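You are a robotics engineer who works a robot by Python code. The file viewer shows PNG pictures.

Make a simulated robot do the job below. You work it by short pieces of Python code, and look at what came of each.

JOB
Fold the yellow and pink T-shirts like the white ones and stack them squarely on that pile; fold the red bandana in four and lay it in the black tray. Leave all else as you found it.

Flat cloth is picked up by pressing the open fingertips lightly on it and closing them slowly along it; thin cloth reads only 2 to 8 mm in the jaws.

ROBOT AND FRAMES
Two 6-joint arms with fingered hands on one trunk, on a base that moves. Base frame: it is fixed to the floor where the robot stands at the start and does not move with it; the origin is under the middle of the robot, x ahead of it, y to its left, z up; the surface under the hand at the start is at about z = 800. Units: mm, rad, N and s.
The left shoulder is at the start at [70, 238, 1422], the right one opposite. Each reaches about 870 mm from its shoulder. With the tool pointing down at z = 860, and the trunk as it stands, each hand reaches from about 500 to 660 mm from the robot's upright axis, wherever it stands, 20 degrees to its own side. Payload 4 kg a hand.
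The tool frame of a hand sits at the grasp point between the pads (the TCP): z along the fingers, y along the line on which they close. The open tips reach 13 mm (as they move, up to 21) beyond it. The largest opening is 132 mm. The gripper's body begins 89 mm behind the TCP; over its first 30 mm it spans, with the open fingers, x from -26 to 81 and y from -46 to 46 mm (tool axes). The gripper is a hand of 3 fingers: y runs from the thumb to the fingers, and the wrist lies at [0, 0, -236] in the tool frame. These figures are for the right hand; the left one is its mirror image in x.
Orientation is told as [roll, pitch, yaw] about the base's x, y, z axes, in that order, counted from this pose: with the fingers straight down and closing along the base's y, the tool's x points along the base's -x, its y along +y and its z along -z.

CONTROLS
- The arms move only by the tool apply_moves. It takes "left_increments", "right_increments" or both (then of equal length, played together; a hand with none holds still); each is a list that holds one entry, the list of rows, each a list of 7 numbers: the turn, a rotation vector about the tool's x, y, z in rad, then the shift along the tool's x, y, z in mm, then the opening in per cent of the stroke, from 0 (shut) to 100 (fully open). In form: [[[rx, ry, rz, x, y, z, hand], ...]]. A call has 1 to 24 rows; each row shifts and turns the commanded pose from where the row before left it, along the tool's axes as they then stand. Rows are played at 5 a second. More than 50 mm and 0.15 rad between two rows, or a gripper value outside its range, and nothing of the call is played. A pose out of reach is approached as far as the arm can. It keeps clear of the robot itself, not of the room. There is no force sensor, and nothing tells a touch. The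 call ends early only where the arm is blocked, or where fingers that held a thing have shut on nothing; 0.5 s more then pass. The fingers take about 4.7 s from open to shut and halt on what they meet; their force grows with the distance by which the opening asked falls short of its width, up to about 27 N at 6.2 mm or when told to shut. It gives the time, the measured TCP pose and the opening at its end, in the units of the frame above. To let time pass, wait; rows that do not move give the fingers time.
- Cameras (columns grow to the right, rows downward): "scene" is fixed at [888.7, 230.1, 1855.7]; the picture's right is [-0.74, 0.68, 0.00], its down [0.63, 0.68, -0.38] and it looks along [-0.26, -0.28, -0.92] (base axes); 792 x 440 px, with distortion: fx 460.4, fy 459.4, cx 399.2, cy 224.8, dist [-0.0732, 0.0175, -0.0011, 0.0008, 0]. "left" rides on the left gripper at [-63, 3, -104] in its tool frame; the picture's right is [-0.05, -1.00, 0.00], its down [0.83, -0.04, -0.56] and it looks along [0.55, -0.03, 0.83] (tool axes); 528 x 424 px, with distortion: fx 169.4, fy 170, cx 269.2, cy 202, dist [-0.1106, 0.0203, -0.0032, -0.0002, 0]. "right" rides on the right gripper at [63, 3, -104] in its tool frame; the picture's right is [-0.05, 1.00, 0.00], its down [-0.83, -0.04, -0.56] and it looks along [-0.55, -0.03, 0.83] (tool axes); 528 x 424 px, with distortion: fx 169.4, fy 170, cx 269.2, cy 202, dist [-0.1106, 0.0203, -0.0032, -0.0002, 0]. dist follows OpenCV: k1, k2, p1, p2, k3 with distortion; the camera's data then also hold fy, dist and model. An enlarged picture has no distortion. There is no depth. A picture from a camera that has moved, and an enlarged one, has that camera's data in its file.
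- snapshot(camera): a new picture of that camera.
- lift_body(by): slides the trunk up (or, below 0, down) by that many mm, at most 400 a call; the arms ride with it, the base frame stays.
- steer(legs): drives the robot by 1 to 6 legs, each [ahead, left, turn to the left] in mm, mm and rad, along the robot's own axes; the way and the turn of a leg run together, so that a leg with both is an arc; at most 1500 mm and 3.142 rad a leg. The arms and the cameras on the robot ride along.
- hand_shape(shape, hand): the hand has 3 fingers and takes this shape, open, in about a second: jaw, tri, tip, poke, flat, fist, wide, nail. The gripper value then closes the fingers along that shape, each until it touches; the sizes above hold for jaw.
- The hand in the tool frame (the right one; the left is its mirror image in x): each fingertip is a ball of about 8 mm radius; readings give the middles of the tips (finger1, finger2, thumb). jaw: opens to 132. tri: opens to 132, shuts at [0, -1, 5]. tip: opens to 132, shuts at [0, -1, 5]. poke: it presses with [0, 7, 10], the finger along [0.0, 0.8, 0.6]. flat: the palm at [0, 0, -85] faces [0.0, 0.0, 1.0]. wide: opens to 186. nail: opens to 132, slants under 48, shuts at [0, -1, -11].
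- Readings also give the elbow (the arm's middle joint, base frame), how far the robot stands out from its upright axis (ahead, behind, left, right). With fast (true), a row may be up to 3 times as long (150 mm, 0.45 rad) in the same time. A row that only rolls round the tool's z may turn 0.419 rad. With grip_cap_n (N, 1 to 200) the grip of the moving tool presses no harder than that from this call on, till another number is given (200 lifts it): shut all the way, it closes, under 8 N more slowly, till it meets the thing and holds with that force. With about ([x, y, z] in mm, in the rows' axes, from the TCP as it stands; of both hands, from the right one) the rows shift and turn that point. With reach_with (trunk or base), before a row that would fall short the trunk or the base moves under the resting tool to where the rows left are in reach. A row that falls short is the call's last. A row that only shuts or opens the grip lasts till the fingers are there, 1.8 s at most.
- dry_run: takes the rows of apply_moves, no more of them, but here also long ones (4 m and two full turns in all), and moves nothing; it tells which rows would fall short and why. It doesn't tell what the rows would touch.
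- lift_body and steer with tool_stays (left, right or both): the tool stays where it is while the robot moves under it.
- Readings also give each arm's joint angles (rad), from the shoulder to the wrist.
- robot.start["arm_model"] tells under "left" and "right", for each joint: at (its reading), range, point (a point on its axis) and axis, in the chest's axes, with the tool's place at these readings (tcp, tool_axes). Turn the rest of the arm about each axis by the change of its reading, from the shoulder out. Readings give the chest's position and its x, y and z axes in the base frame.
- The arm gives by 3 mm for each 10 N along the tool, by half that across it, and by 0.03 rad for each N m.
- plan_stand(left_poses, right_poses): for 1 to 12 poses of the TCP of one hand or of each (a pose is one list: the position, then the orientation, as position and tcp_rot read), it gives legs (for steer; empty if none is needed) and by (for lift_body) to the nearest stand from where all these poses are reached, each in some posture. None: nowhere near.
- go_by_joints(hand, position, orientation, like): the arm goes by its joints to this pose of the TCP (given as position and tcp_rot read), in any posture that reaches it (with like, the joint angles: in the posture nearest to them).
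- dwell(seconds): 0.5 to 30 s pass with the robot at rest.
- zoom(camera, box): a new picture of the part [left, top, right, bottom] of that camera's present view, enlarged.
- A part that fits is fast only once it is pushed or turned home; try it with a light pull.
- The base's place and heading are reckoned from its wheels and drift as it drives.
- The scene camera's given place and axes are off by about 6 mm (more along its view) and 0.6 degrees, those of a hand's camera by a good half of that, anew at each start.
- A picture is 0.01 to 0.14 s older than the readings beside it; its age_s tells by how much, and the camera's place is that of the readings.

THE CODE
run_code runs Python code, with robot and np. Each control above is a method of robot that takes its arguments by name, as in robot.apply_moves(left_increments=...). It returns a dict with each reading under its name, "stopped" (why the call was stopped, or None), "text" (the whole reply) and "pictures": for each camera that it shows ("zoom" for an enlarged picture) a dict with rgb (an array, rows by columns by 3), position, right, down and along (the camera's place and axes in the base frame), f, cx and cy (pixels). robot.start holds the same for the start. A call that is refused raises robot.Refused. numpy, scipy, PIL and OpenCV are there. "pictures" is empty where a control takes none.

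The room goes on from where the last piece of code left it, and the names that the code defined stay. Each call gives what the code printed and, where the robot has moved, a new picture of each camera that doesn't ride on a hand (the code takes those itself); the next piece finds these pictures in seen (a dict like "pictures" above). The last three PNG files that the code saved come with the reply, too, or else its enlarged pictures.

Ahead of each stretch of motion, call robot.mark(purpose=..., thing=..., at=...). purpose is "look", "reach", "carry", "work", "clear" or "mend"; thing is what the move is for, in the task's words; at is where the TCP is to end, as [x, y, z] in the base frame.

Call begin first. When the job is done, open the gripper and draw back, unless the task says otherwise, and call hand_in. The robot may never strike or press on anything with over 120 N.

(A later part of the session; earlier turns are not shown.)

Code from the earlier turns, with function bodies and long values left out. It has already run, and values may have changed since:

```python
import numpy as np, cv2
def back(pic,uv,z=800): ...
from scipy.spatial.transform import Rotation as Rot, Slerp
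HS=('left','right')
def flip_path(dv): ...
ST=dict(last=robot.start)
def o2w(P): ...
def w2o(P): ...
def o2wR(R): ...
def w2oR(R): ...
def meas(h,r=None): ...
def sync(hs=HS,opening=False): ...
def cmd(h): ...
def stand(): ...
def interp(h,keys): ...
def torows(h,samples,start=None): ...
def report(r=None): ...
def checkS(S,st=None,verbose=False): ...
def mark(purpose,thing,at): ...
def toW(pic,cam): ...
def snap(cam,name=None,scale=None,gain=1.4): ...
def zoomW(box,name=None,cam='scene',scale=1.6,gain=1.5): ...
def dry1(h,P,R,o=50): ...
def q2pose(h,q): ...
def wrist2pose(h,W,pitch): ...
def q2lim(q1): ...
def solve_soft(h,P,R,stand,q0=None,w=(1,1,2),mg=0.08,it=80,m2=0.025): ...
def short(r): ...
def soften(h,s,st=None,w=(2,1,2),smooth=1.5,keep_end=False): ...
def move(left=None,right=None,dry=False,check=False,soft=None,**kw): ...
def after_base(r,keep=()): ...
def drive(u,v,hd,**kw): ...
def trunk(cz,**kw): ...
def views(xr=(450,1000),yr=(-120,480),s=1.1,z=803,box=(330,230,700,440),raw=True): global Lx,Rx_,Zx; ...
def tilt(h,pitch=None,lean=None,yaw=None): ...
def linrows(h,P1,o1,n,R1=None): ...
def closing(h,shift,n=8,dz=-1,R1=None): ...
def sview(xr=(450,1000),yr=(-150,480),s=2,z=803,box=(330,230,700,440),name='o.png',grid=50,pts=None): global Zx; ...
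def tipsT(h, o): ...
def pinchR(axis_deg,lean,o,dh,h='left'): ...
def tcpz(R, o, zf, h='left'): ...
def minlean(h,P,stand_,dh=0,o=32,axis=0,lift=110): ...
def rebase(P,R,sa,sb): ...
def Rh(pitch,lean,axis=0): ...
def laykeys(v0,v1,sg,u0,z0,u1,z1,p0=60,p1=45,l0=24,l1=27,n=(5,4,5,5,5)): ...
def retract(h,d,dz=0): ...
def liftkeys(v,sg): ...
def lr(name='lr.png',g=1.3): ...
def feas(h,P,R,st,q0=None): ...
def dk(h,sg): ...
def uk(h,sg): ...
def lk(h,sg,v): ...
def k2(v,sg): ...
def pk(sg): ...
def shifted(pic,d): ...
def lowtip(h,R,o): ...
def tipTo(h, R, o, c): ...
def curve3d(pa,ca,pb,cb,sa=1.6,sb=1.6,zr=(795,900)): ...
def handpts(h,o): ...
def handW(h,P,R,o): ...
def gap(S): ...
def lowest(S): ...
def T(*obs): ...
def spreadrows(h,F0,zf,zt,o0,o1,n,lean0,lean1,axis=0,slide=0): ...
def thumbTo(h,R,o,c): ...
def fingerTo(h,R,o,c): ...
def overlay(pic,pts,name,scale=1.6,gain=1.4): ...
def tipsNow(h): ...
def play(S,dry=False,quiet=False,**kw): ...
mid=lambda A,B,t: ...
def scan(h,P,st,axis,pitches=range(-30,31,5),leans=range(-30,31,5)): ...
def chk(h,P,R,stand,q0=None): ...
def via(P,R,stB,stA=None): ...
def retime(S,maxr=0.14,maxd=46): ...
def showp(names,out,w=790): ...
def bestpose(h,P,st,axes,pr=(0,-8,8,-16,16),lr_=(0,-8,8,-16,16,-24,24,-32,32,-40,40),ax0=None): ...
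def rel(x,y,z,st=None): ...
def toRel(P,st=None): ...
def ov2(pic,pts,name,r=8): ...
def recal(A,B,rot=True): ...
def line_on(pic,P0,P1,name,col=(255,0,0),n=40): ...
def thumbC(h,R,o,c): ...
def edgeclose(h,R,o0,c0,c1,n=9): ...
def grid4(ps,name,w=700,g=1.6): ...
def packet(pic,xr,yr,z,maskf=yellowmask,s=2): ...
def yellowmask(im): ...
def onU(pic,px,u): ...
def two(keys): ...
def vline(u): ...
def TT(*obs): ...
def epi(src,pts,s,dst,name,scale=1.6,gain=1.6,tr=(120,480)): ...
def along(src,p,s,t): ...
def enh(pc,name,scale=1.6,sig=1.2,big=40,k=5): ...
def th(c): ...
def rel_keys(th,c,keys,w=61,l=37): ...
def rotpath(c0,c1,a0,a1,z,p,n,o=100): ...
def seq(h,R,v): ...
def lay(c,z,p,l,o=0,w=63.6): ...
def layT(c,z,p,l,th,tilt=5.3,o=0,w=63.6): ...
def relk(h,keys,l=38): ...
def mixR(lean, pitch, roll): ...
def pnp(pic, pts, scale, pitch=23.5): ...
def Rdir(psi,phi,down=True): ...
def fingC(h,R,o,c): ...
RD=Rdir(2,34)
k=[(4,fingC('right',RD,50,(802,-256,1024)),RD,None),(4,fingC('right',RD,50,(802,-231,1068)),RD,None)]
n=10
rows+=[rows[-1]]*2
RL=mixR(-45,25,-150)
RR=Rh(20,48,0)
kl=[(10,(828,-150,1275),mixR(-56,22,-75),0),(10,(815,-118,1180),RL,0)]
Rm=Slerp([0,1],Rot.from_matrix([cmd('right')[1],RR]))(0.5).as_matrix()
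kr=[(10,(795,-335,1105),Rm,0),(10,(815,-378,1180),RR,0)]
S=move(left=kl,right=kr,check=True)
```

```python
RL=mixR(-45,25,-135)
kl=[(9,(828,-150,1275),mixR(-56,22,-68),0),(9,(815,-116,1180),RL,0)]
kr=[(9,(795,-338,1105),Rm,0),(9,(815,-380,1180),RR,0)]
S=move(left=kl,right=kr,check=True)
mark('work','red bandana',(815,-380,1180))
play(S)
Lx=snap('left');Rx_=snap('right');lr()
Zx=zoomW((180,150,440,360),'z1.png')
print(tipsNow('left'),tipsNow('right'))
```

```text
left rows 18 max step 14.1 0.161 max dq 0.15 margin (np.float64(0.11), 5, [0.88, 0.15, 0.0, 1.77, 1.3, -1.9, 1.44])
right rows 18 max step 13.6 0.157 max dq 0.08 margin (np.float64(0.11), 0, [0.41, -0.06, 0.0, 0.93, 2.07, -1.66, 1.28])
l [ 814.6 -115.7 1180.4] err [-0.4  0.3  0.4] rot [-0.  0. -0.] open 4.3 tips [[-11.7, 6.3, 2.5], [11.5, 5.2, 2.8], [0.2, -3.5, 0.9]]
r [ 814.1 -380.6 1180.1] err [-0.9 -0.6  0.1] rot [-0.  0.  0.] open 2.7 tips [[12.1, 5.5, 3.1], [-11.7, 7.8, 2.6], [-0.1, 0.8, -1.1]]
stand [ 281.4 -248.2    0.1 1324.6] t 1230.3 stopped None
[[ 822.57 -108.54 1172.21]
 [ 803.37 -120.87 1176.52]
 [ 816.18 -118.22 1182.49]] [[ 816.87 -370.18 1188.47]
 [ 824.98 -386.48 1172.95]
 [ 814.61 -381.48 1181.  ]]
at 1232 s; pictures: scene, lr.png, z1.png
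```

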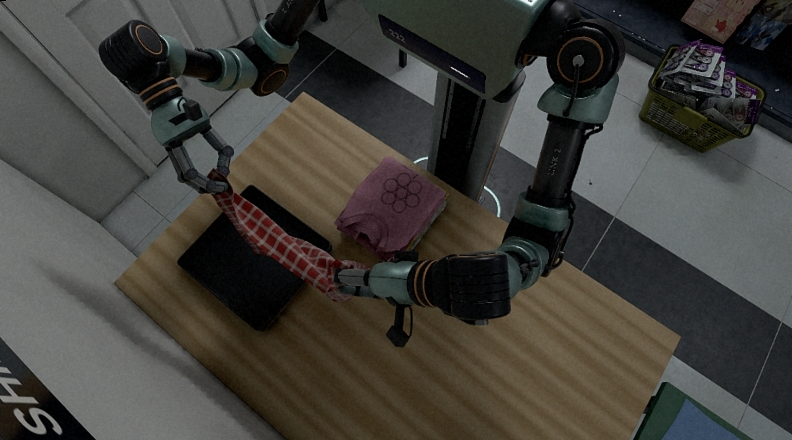

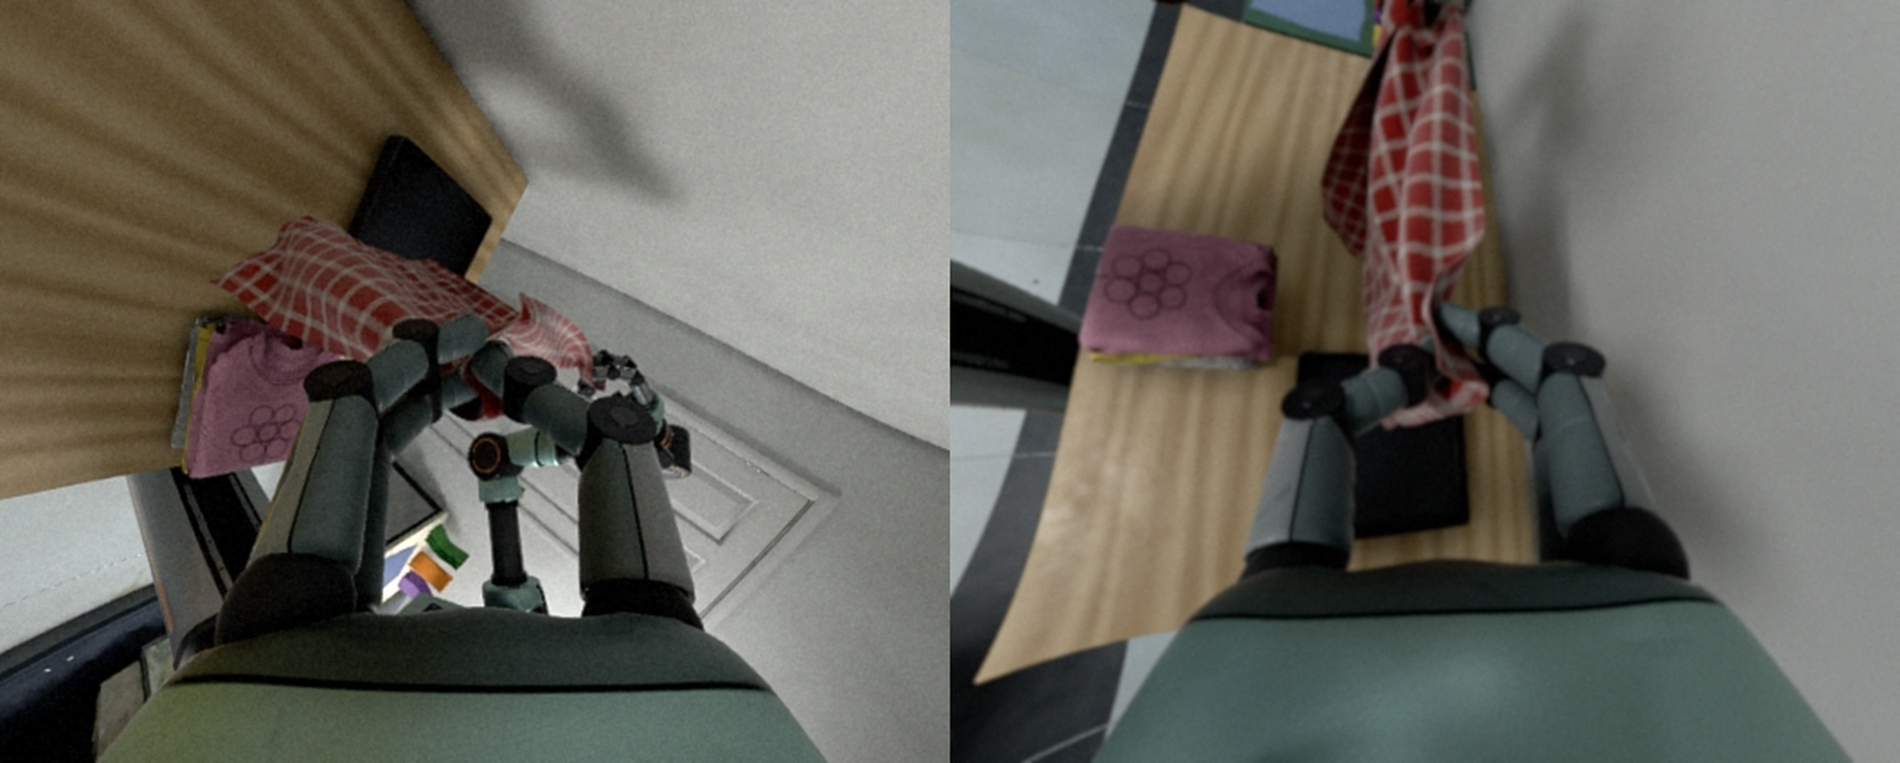

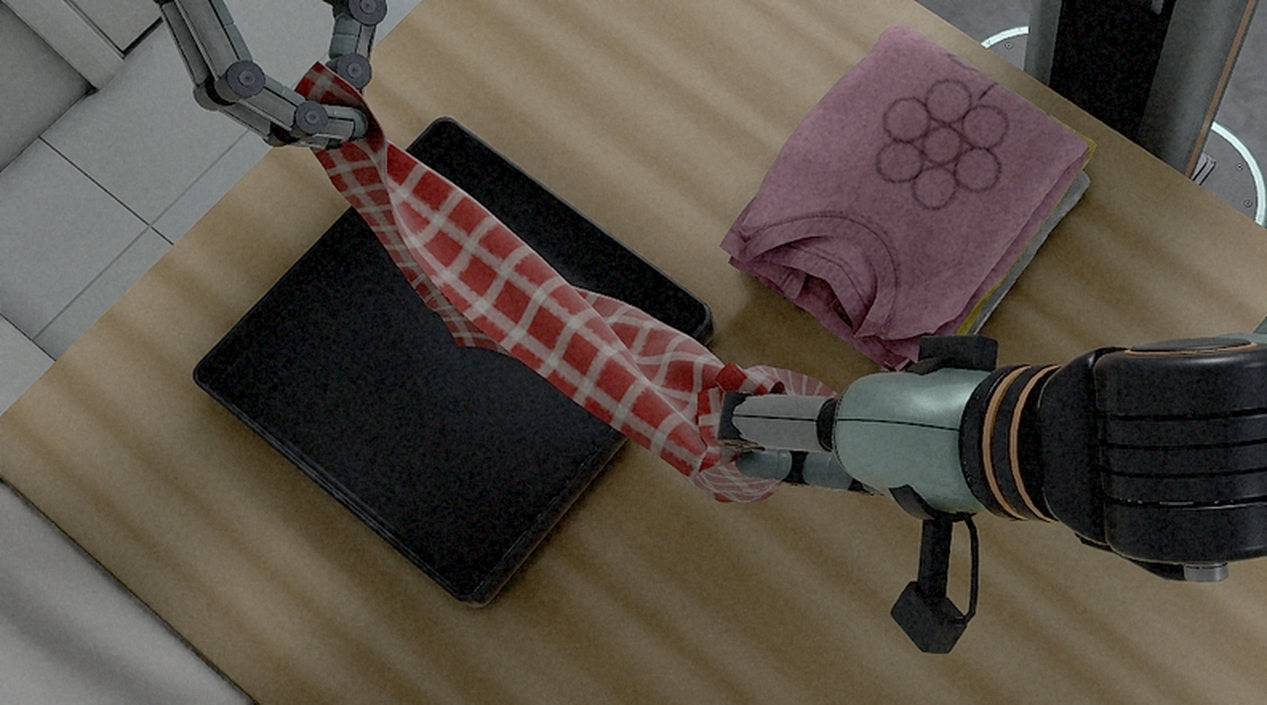

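```python
a=zoomW((290,235,380,315),'a.png',cam='scene',scale=1.5,gain=1.7)
b=zoomW((100,105,350,250),'b.png',cam='left',scale=2.2,gain=1.6)
c=zoomW((190,0,330,250),'c.png',cam='right',scale=2.2,gain=1.6)
print(np.round(b['position']),np.round(c['position']))
```

```text
[ 837.  -10. 1233.] [ 777. -415. 1291.]
at 1232 s; pictures: a.png, b.png, c.png
```

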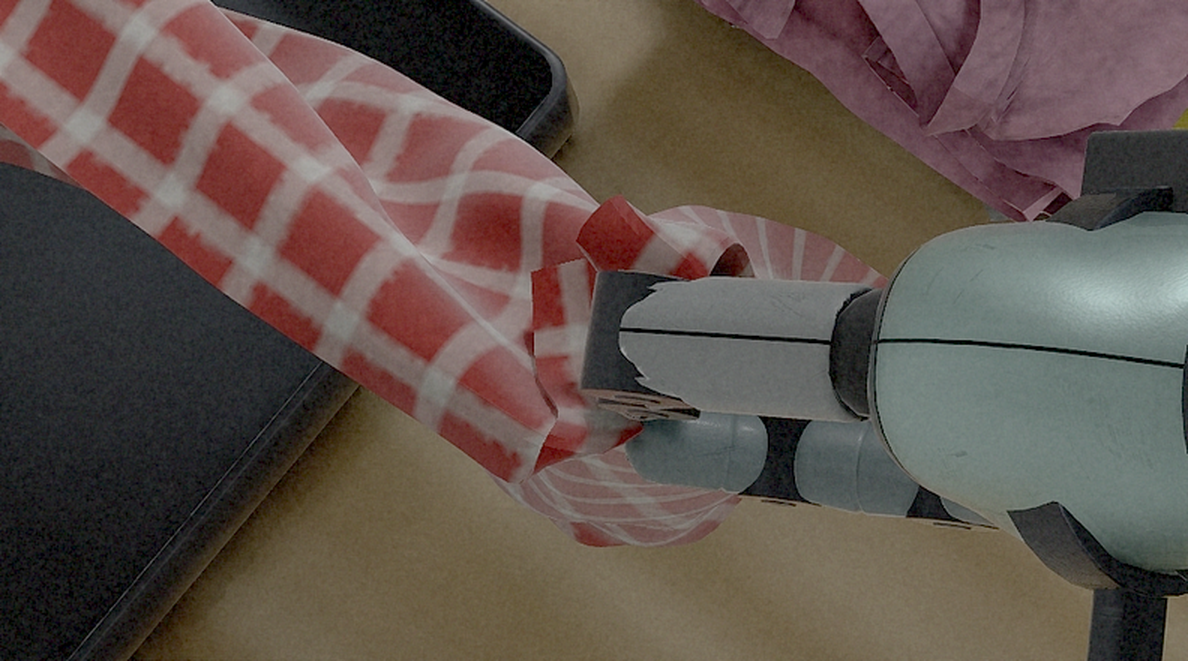

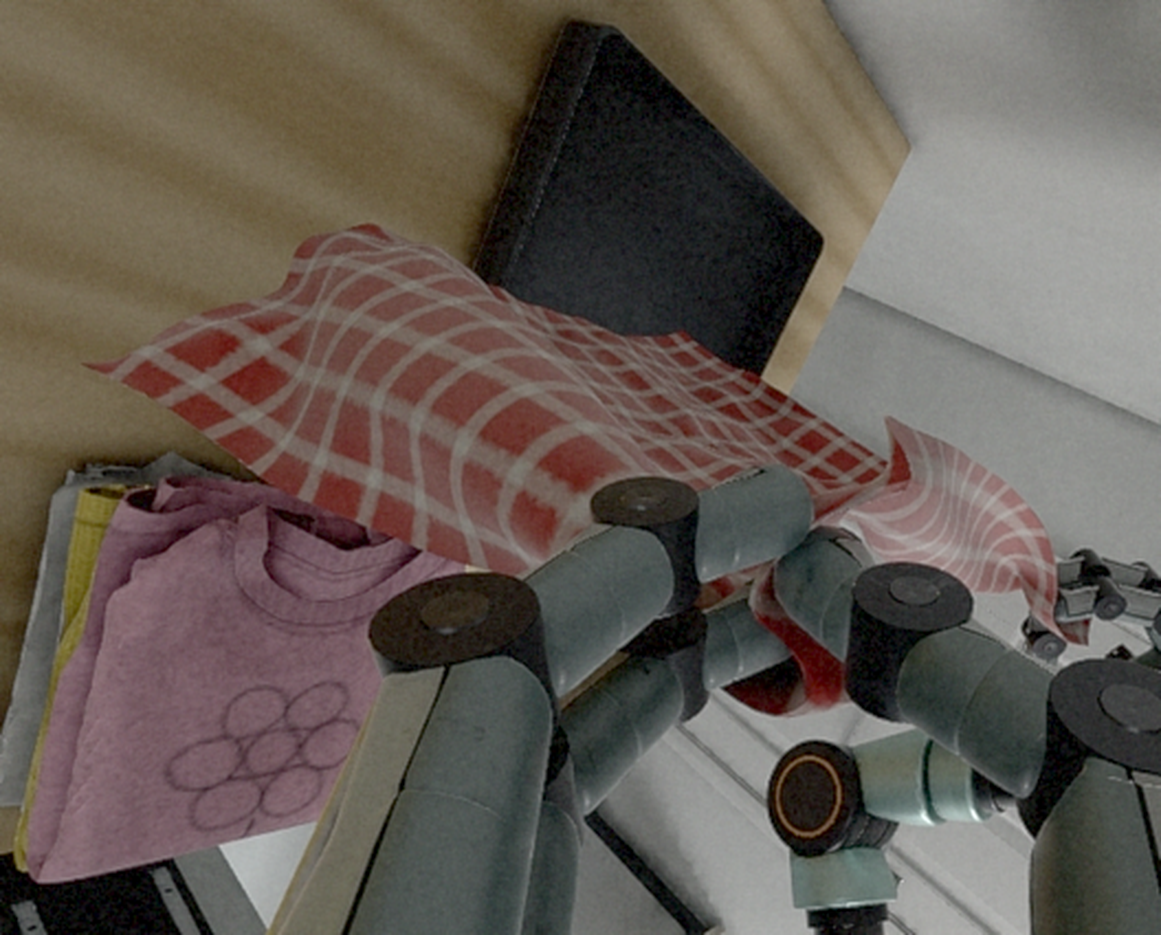

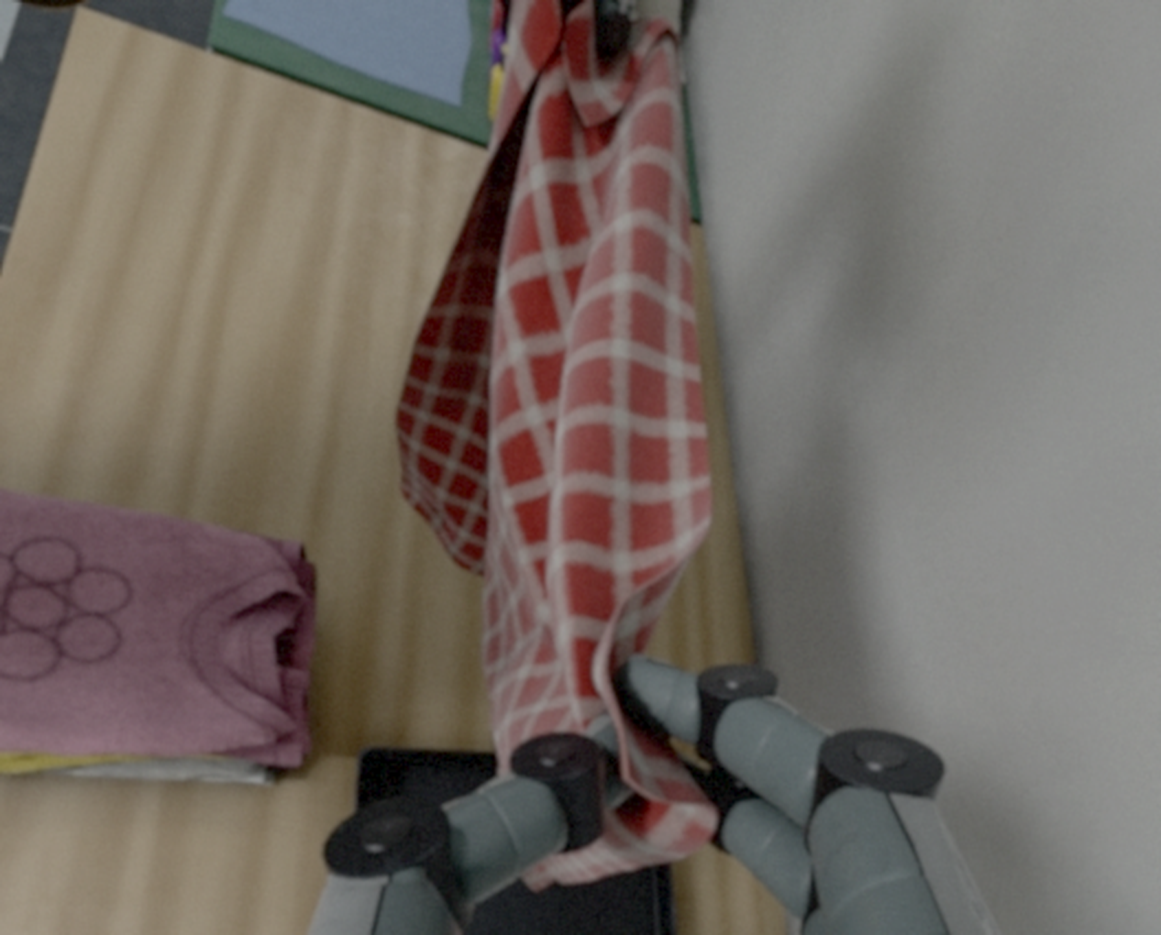

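```python
pts=[(655,155),(640,215),(628,283),(620,350),(620,415),(622,487),(622,552)]
for z in (1150,1165,1180):
    W=np.array([back(c,np.array(p)/2.2,z)[0] for p in pts]); print(z,np.round(W[[0,-1]]).tolist(),np.round(np.linalg.norm(np.diff(W,axis=0),axis=1),1))
for nm,pa,pb in [('B',(83,365),None)]:
    pass
TT((b,(83,365),2.2),(c,(482,575),2.2))
TT((b,(685,333),2.2),(Zx,(457,346),1.6))
TT((b,(365,226),2.2),(Zx,(725,500),1.6))
st=(-70,130,0,1324.5)
for z in (1180,1000,880,845):
  for x in (400,450,500,600):
    o=[]
    for l in (-15,-25,-35,-45):
        rs=[r for r in (-135,-145,-155,-165) if feas('left',(x-70,130+142,z),mixR(l,0 if z<1100 else 25,r),st,q0=np.array(ST['last']['left_joint angles']))]
        if rs: o.append((l,min(rs)))
    o2=[(l,p) for l in (35,50) for p in (0,-20,-40) if feas('right',(x-70,130-142,z),Rh(p,l,0),st)]
    print(z,x,o,o2)
```

```text
1150 [[849.0, -124.0, 1150.0], [828.0, -309.0, 1150.0]] [37.6 37.  32.3 27.6 28.1 23.7]
1165 [[841.0, -155.0, 1165.0], [823.0, -320.0, 1165.0]] [33.6 33.1 28.8 24.7 25.1 21.2]
1180 [[834.0, -186.0, 1180.0], [817.0, -331.0, 1180.0]] [29.6 29.2 25.4 21.7 22.1 18.7]
[ 765. -125.  879.] [[36.7, -42.0], [-22.9, -14.5]]
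[ 841. -404.  866.] [[0.1, -0.6], [0.4, -0.6]]
[ 814. -182.  883.] [[0.1, -1.2], [0.5, -0.9]]
1180 400 [] [(50, 0)]
1180 450 [] []
1180 500 [(-45, -135)] []
1180 600 [(-45, -145)] []
1000 400 [(-45, -135)] [(50, 0)]
1000 450 [(-45, -135)] [(50, 0)]
1000 500 [(-45, -145)] [(50, 0)]
1000 600 [(-35, -155), (-45, -155)] [(35, 0), (50, 0), (50, -20)]
880 400 [(-25, -155), (-35, -155), (-45, -155)] [(35, 0), (50, 0), (50, -20)]
880 450 [(-25, -155), (-35, -155), (-45, -155)] [(35, 0), (50, 0), (50, -20)]
880 500 [(-15, -155), (-25, -155), (-35, -155), (-45, -155)] [(35, 0), (50, 0), (50, -20)]
880 600 [(-15, -155), (-25, -165), (-35, -165), (-45, -165)] [(35, 0), (50, 0)]
845 400 [(-15, -165), (-25, -155), (-35, -155), (-45, -155)] [(35, 0), (50, 0), (50, -20)]
845 450 [(-15, -165), (-25, -155), (-35, -155), (-45, -165)] [(35, 0), (35, -20), (50, 0), (50, -20), (50, -40)]
845 500 [(-15, -155), (-25, -155), (-35, -155), (-45, -165)] [(35, 0), (35, -20), (50, 0), (50, -20)]
845 600 [(-15, -165), (-25, -165), (-35, -165), (-45, -165)] [(35, 0), (50, 0)]
at 1232 s; pictures: none, as the robot has not moved
```

```python
RL=mixR(-52,22,-135); RR=Rh(18,54,0)
S=move(left=[(4,(815,-107,1185),RL,0)],right=[(4,(815,-389,1185),RR,0)],check=True)
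mark('carry','red bandana',(460,-11,1185))
play(S)
s=stand()
r=robot.steer(legs=[[-45.,335.,0.],[-75-(s[0]-45),130-(s[1]+335),0.]]); after_base(r); report()
Lx=snap('left');Rx_=snap('right');lr()
Zx=zoomW((380,110,680,340),'z1.png')
```

```text
left rows 4 max step 3.2 0.042 max dq 0.06 margin (np.float64(0.16), 0, [0.59, 0.3, 0.0, 1.96, 1.19, -1.84, 2.84])
right rows 4 max step 3.2 0.035 max dq 0.05 margin (np.float64(0.15), 0, [0.61, 0.31, 0.0, 1.9, 1.26, -1.86, 0.52])
l [ 814.7 -106.8 1185.3] err [-0.3  0.2  0.3] rot [0. 0. 0.] open 4.3 tips [[-11.7, 6.3, 2.5], [11.5, 5.2, 2.8], [0.2, -3.5, 0.9]]
r [ 813.6 -388.8 1185.2] err [-1.4  0.2  0.2] rot [ 0. -0.  0.] open 2.7 tips [[12.1, 5.5, 3.1], [-11.7, 7.8, 2.6], [-0.1, 0.8, -1.1]]
stand [ 281.4 -248.2    0.1 1324.6] t 1232.8 stopped None
l [ 455.6  265.3 1185. ] err [0. 0. 0.] rot [0. 0. 0.] open 4.3 tips [[-11.7, 6.3, 2.5], [11.5, 5.2, 2.8], [0.2, -3.5, 0.9]]
r [ 454.6  -16.8 1184.8] err [0. 0. 0.] rot [0. 0. 0.] open 2.7 tips [[12.1, 5.5, 3.1], [-11.7, 7.8, 2.6], [-0.1, 0.8, -1.1]]
stand [ -78.7  118.3    0.  1324.6] t 1237.4 stopped None
at 1239 s; pictures: scene, lr.png, z1.png
```

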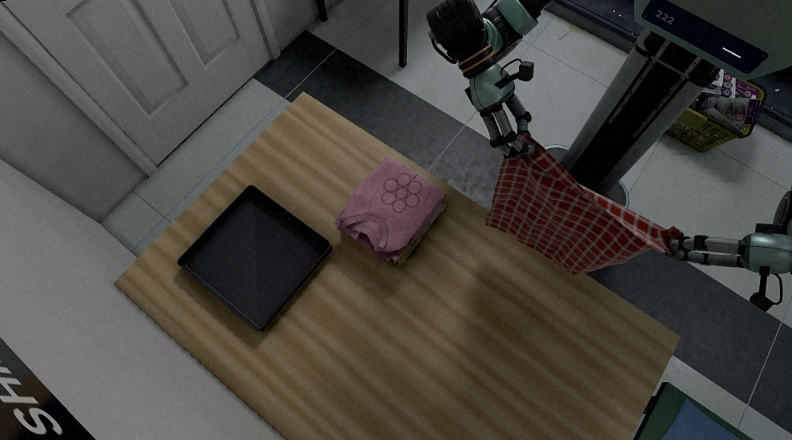

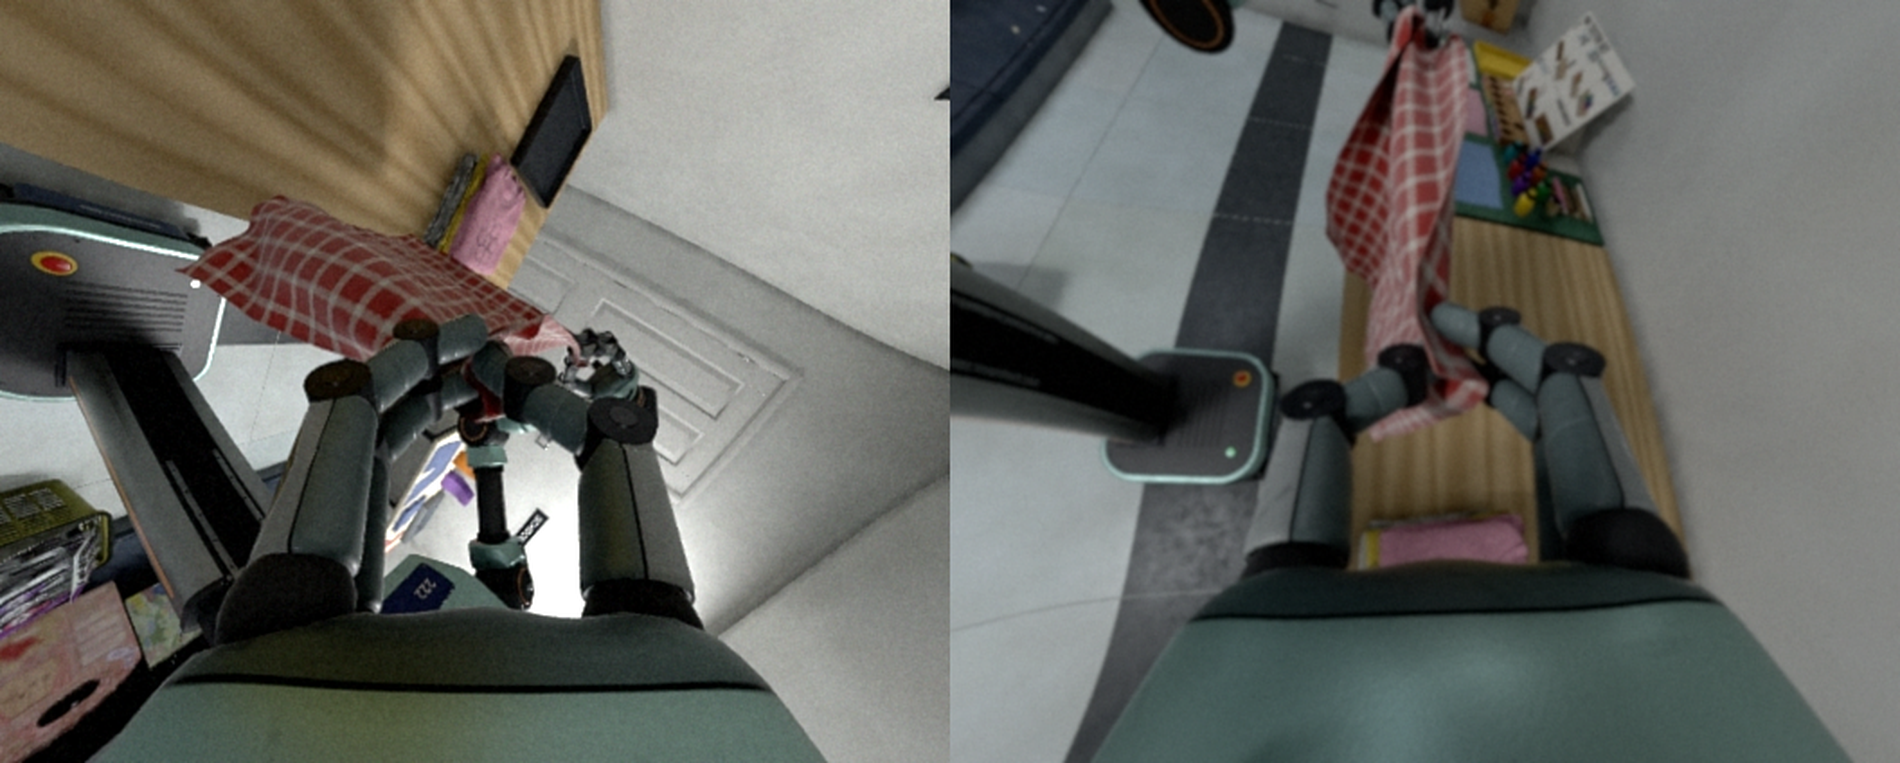

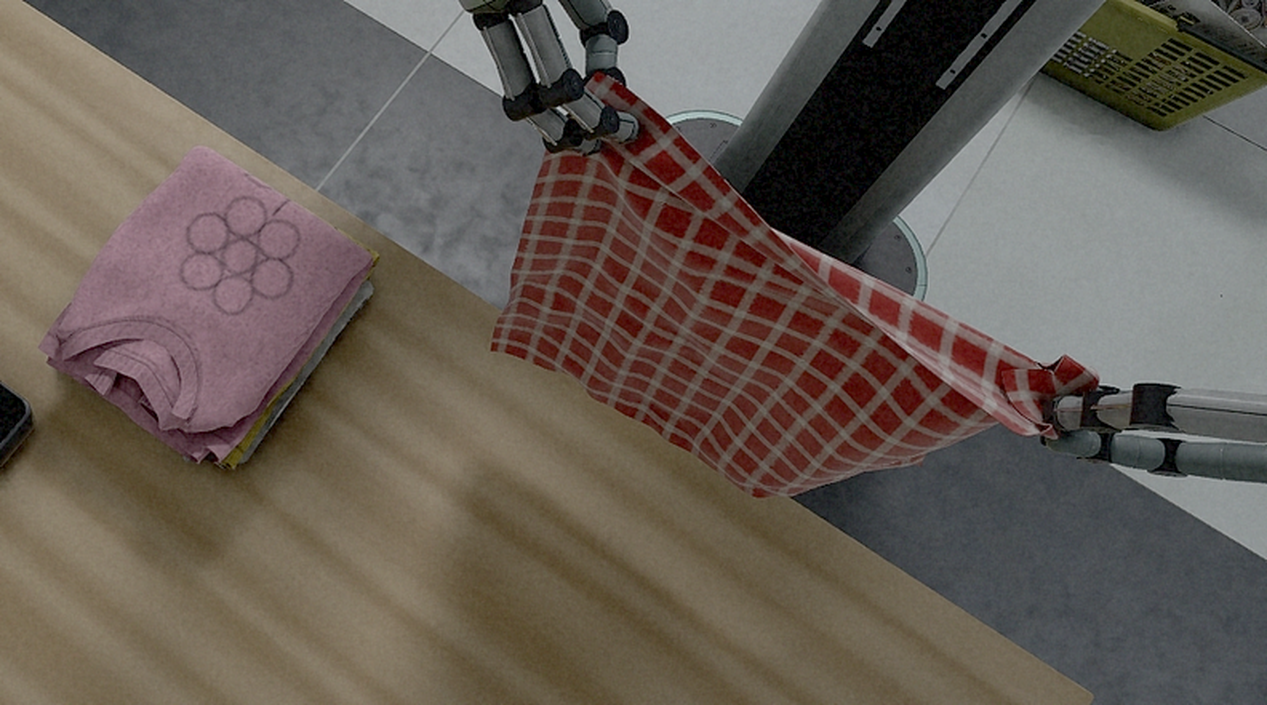

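```python
RL=mixR(-50,20,0)
S=move(left=[(15,(456,268,1185),RL,0)],check=True)
mark('mend','red bandana',(456,268,1185))
play(S)
Lx=snap('left');Rx_=snap('right');lr()
Zx=zoomW((460,110,720,300),'z1.png')
```

```text
left rows 15 max step 0.2 0.232 max dq 0.23 margin (np.float64(0.18), 11, [0.61, 0.37, 0.0, 1.87, 1.33, -1.82, 0.76])
l [ 455.6  266.9 1184.3] err [-0.4 -1.1 -0.7] rot [ 0.   -0.   -0.01] open 3.0 tips [[-12.5, 5.0, 3.4], [12.6, 6.6, 2.7], [0.3, -3.2, -0.2]]
r [ 454.6  -15.4 1184.8] err [0.  1.3 0. ] rot [ 0. -0.  0.] open 2.7 tips [[12.1, 5.5, 3.1], [-11.7, 7.8, 2.6], [-0.1, 0.8, -1.1]]
stand [ -78.7  118.3    0.  1324.6] t 1243.4 stopped None
at 1244 s; pictures: scene, lr.png, z1.png
```

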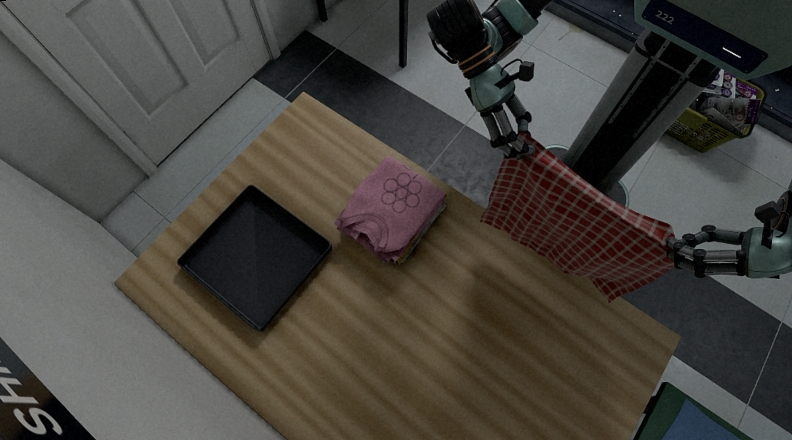

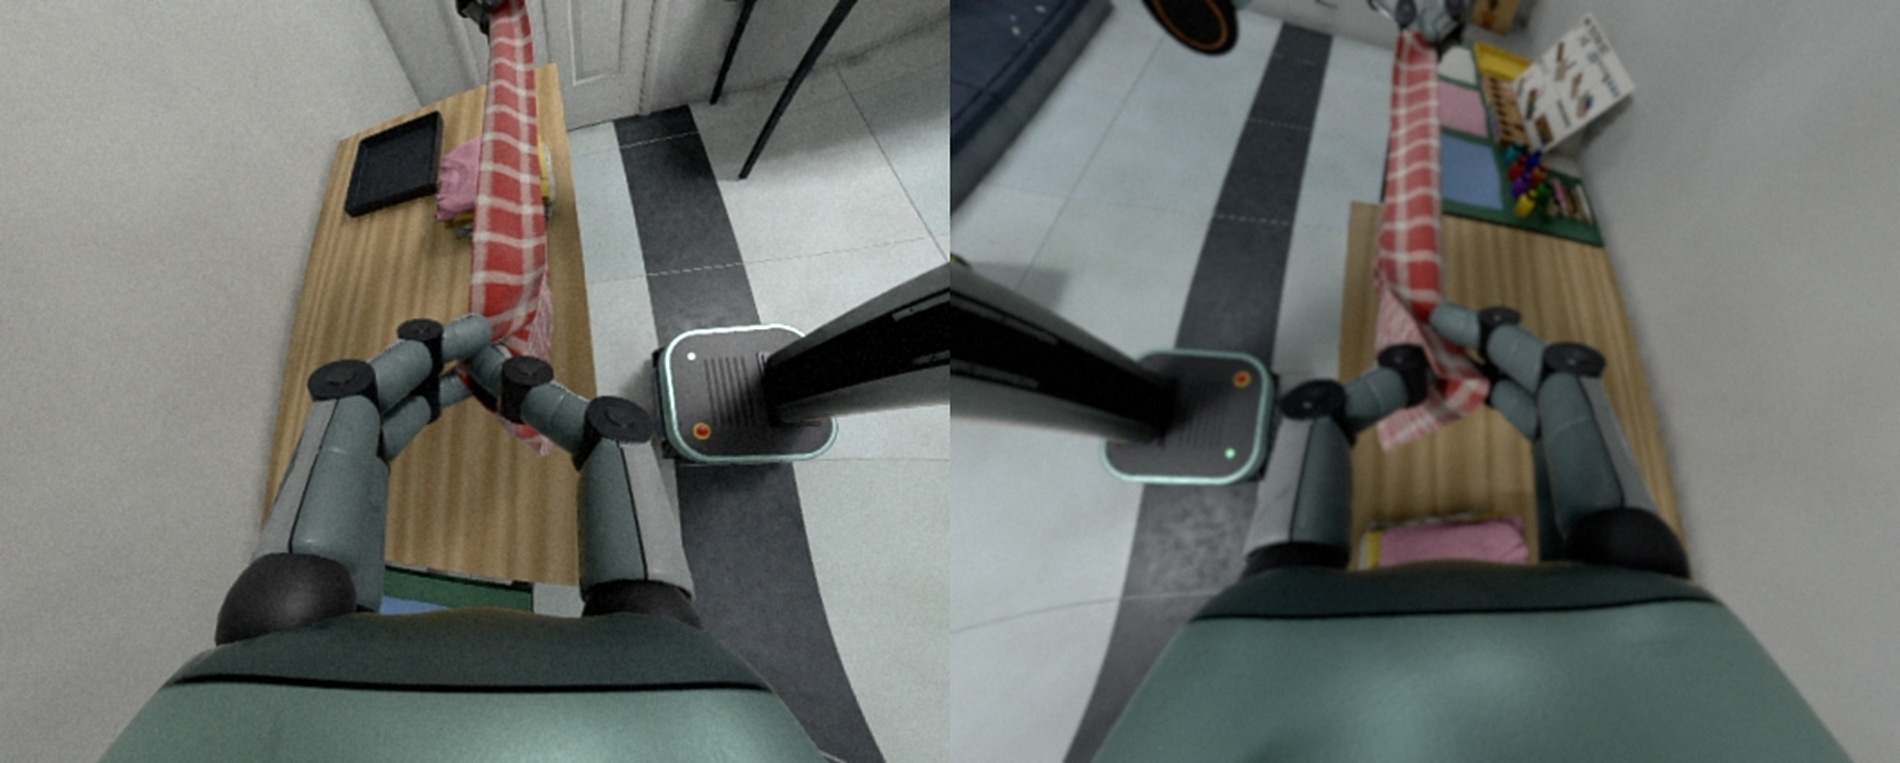

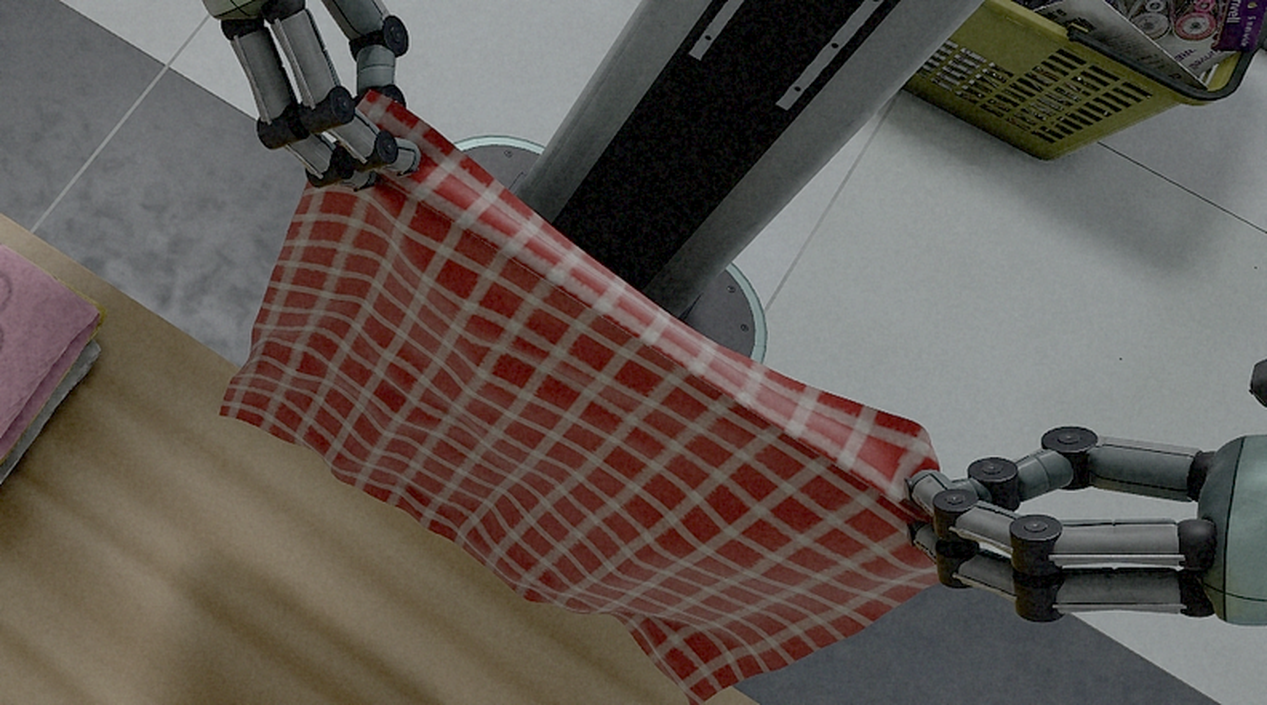

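```python
def pair(u,c,z,p,l,w=140.0,o=0,ll=None):
    ll=l if ll is None else ll
    return {'left':(np.array([u,c+w,z],float),Rh(p,-ll,0),o),'right':(np.array([u,c-w,z],float),Rh(p,l,0),o)}
c0=125.5
stF=(70,118.3,0,1324.6)
for u,z,p,l in [(710,1125,20,45),(660,1065,22,48),(560,965,28,50),(470,870,36,48),(450,845,40,48)]:
    k=pair(u,c0,z,p,l); print(u,z,[np.round(chk(h,k[h][0],k[h][1],stF)[2].min(),2) for h in HS],[feas(h,k[h][0],k[h][1],stF) for h in HS])
for ub in (-5,-30,-55):
    st=(ub,118.3,0,1324.6)
    print(ub,[(p,l) for p in (45,55,68) for l in (10,20,30,40,50) if feas('left',(383,c0+140,797),Rh(p,-l,0),st) and feas('left',(345,c0+140,775),Rh(p,-l,0),st)])
overlay(Zx,list(tipsNow('left'))+list(tipsNow('right')),'b.png')
```

```text
710 1125 [np.float64(0.22), np.float64(0.22)] [np.True_, np.True_]
660 1065 [np.float64(0.33), np.float64(0.32)] [np.True_, np.True_]
560 965 [np.float64(0.52), np.float64(0.46)] [np.True_, np.True_]
470 870 [np.float64(0.52), np.float64(0.46)] [np.True_, np.True_]
450 845 [np.float64(0.5), np.float64(0.44)] [np.True_, np.True_]
-5 [(45, 20), (45, 30), (45, 40), (45, 50), (55, 20), (55, 30), (55, 40), (55, 50), (68, 20), (68, 30), (68, 40), (68, 50)]
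-30 [(45, 20), (45, 30), (45, 40), (45, 50), (55, 20), (55, 30), (55, 40), (55, 50), (68, 20), (68, 30), (68, 40), (68, 50)]
-55 [(45, 20), (45, 30), (45, 40), (45, 50), (55, 20), (55, 30), (55, 40), (55, 50), (68, 20), (68, 30), (68, 40), (68, 50)]
at 1244 s; pictures: b.png
```

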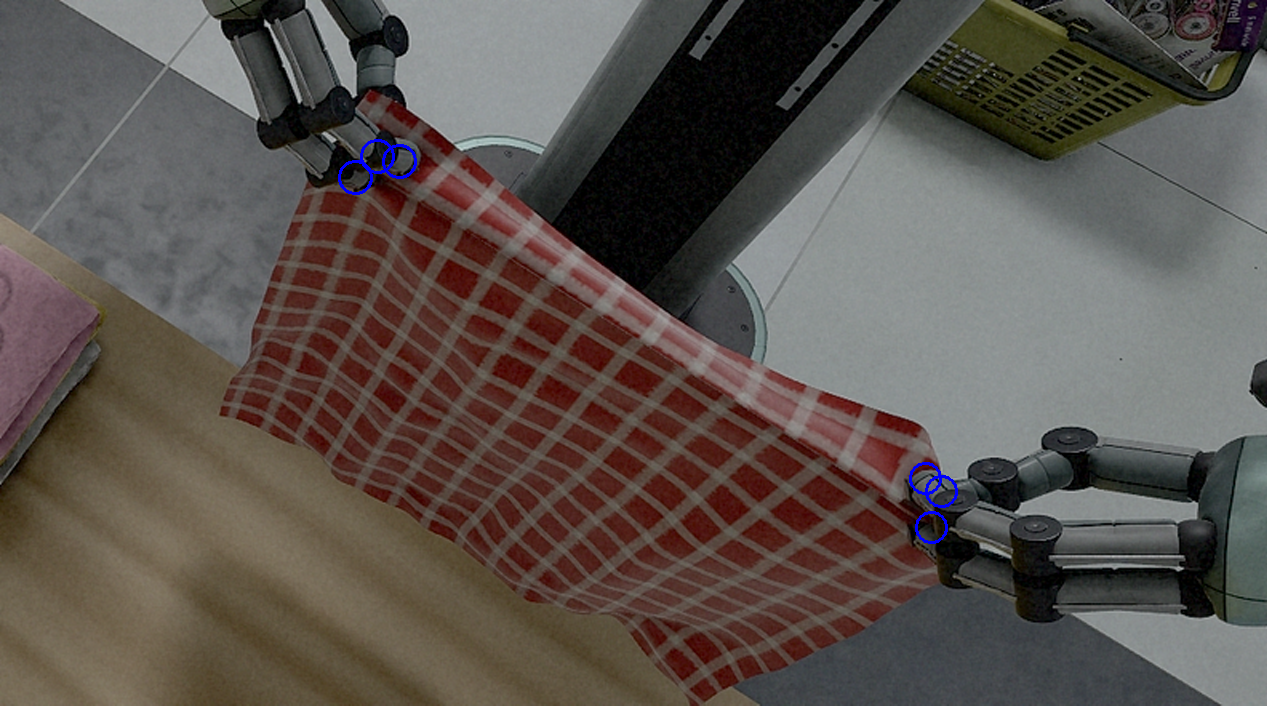

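```python
mark('work','red bandana',(460,-14,858))
drive(70,118.3,0)
s=stand(); c0=(cmd('left')[0][1]+cmd('right')[0][1])/2; print(c0)
keys=[(6,pair(722,c0,1150,18,45)),(3,pair(706,c0,1108,20,45)),(4,pair(650,c0,1058,22,48)),(5,pair(556,c0,965,28,50)),(6,pair(460,c0,866,36,48))]
S=move(check=True,soft=True,**two(keys)); print(lowest(S))
play(S)
views(xr=(350,800),yr=(-100,350),s=1.5,z=803,box=(400,210,660,420))
```

```text
l [ 603.4  268.4 1184.9] err [0. 0. 0.] rot [0. 0. 0.] open 3.0 tips [[-12.5, 5.0, 3.4], [12.6, 6.6, 2.7], [0.3, -3.2, -0.2]]
r [ 602.  -14. 1185.] err [0. 0. 0.] rot [0. 0. 0.] open 2.7 tips [[12.1, 5.5, 3.1], [-11.7, 7.8, 2.6], [-0.1, 0.8, -1.1]]
stand [  68.7  123.3   -0.1 1324.6] t 1245.8 stopped None
127.16752992546544
left rows 24 max step 28.2 0.03 max dq 0.13 margin (np.float64(0.14), 2, [0.76, 0.24, 0.0, 1.6, 1.12, -1.87, 0.35])
right rows 24 max step 28.3 0.035 max dq 0.12 margin (np.float64(0.14), 2, [0.76, 0.22, 0.0, 1.58, 1.14, -1.86, 0.36])
{'left': [1166, 1162, 1156, 1150, 1142, 1134, 1122, 1107, 1093, 1080, 1068, 1056, 1043, 1026, 1007, 987, 968, 949, 930, 909, 889, 871, 857, 849], 'right': [1165, 1161, 1156, 1149, 1142, 1134, 1122, 1107, 1093, 1080, 1068, 1056, 1043, 1026, 1007, 987, 968, 949, 930, 909, 889, 871, 857, 849]}
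l [458.6 266.7 865.4] err [-1.4 -0.5 -0.6] rot [-0.    0.   -0.01] open 3.0 tips [[-12.3, 4.0, 3.0], [12.6, 6.6, 2.7], [0.3, -3.2, -0.2]]
r [459.2 -11.9 866.3] err [-0.8  0.9  0.3] rot [ 0. -0. -0.] open 2.4 tips [[11.6, 4.5, 3.8], [-11.7, 7.8, 2.6], [-0.1, 0.8, -1.1]]
stand [  68.7  123.4   -0.1 1324.6] t 1251.7 stopped None
at 1252 s; pictures: scene, l.png, z1.png, o.png
```

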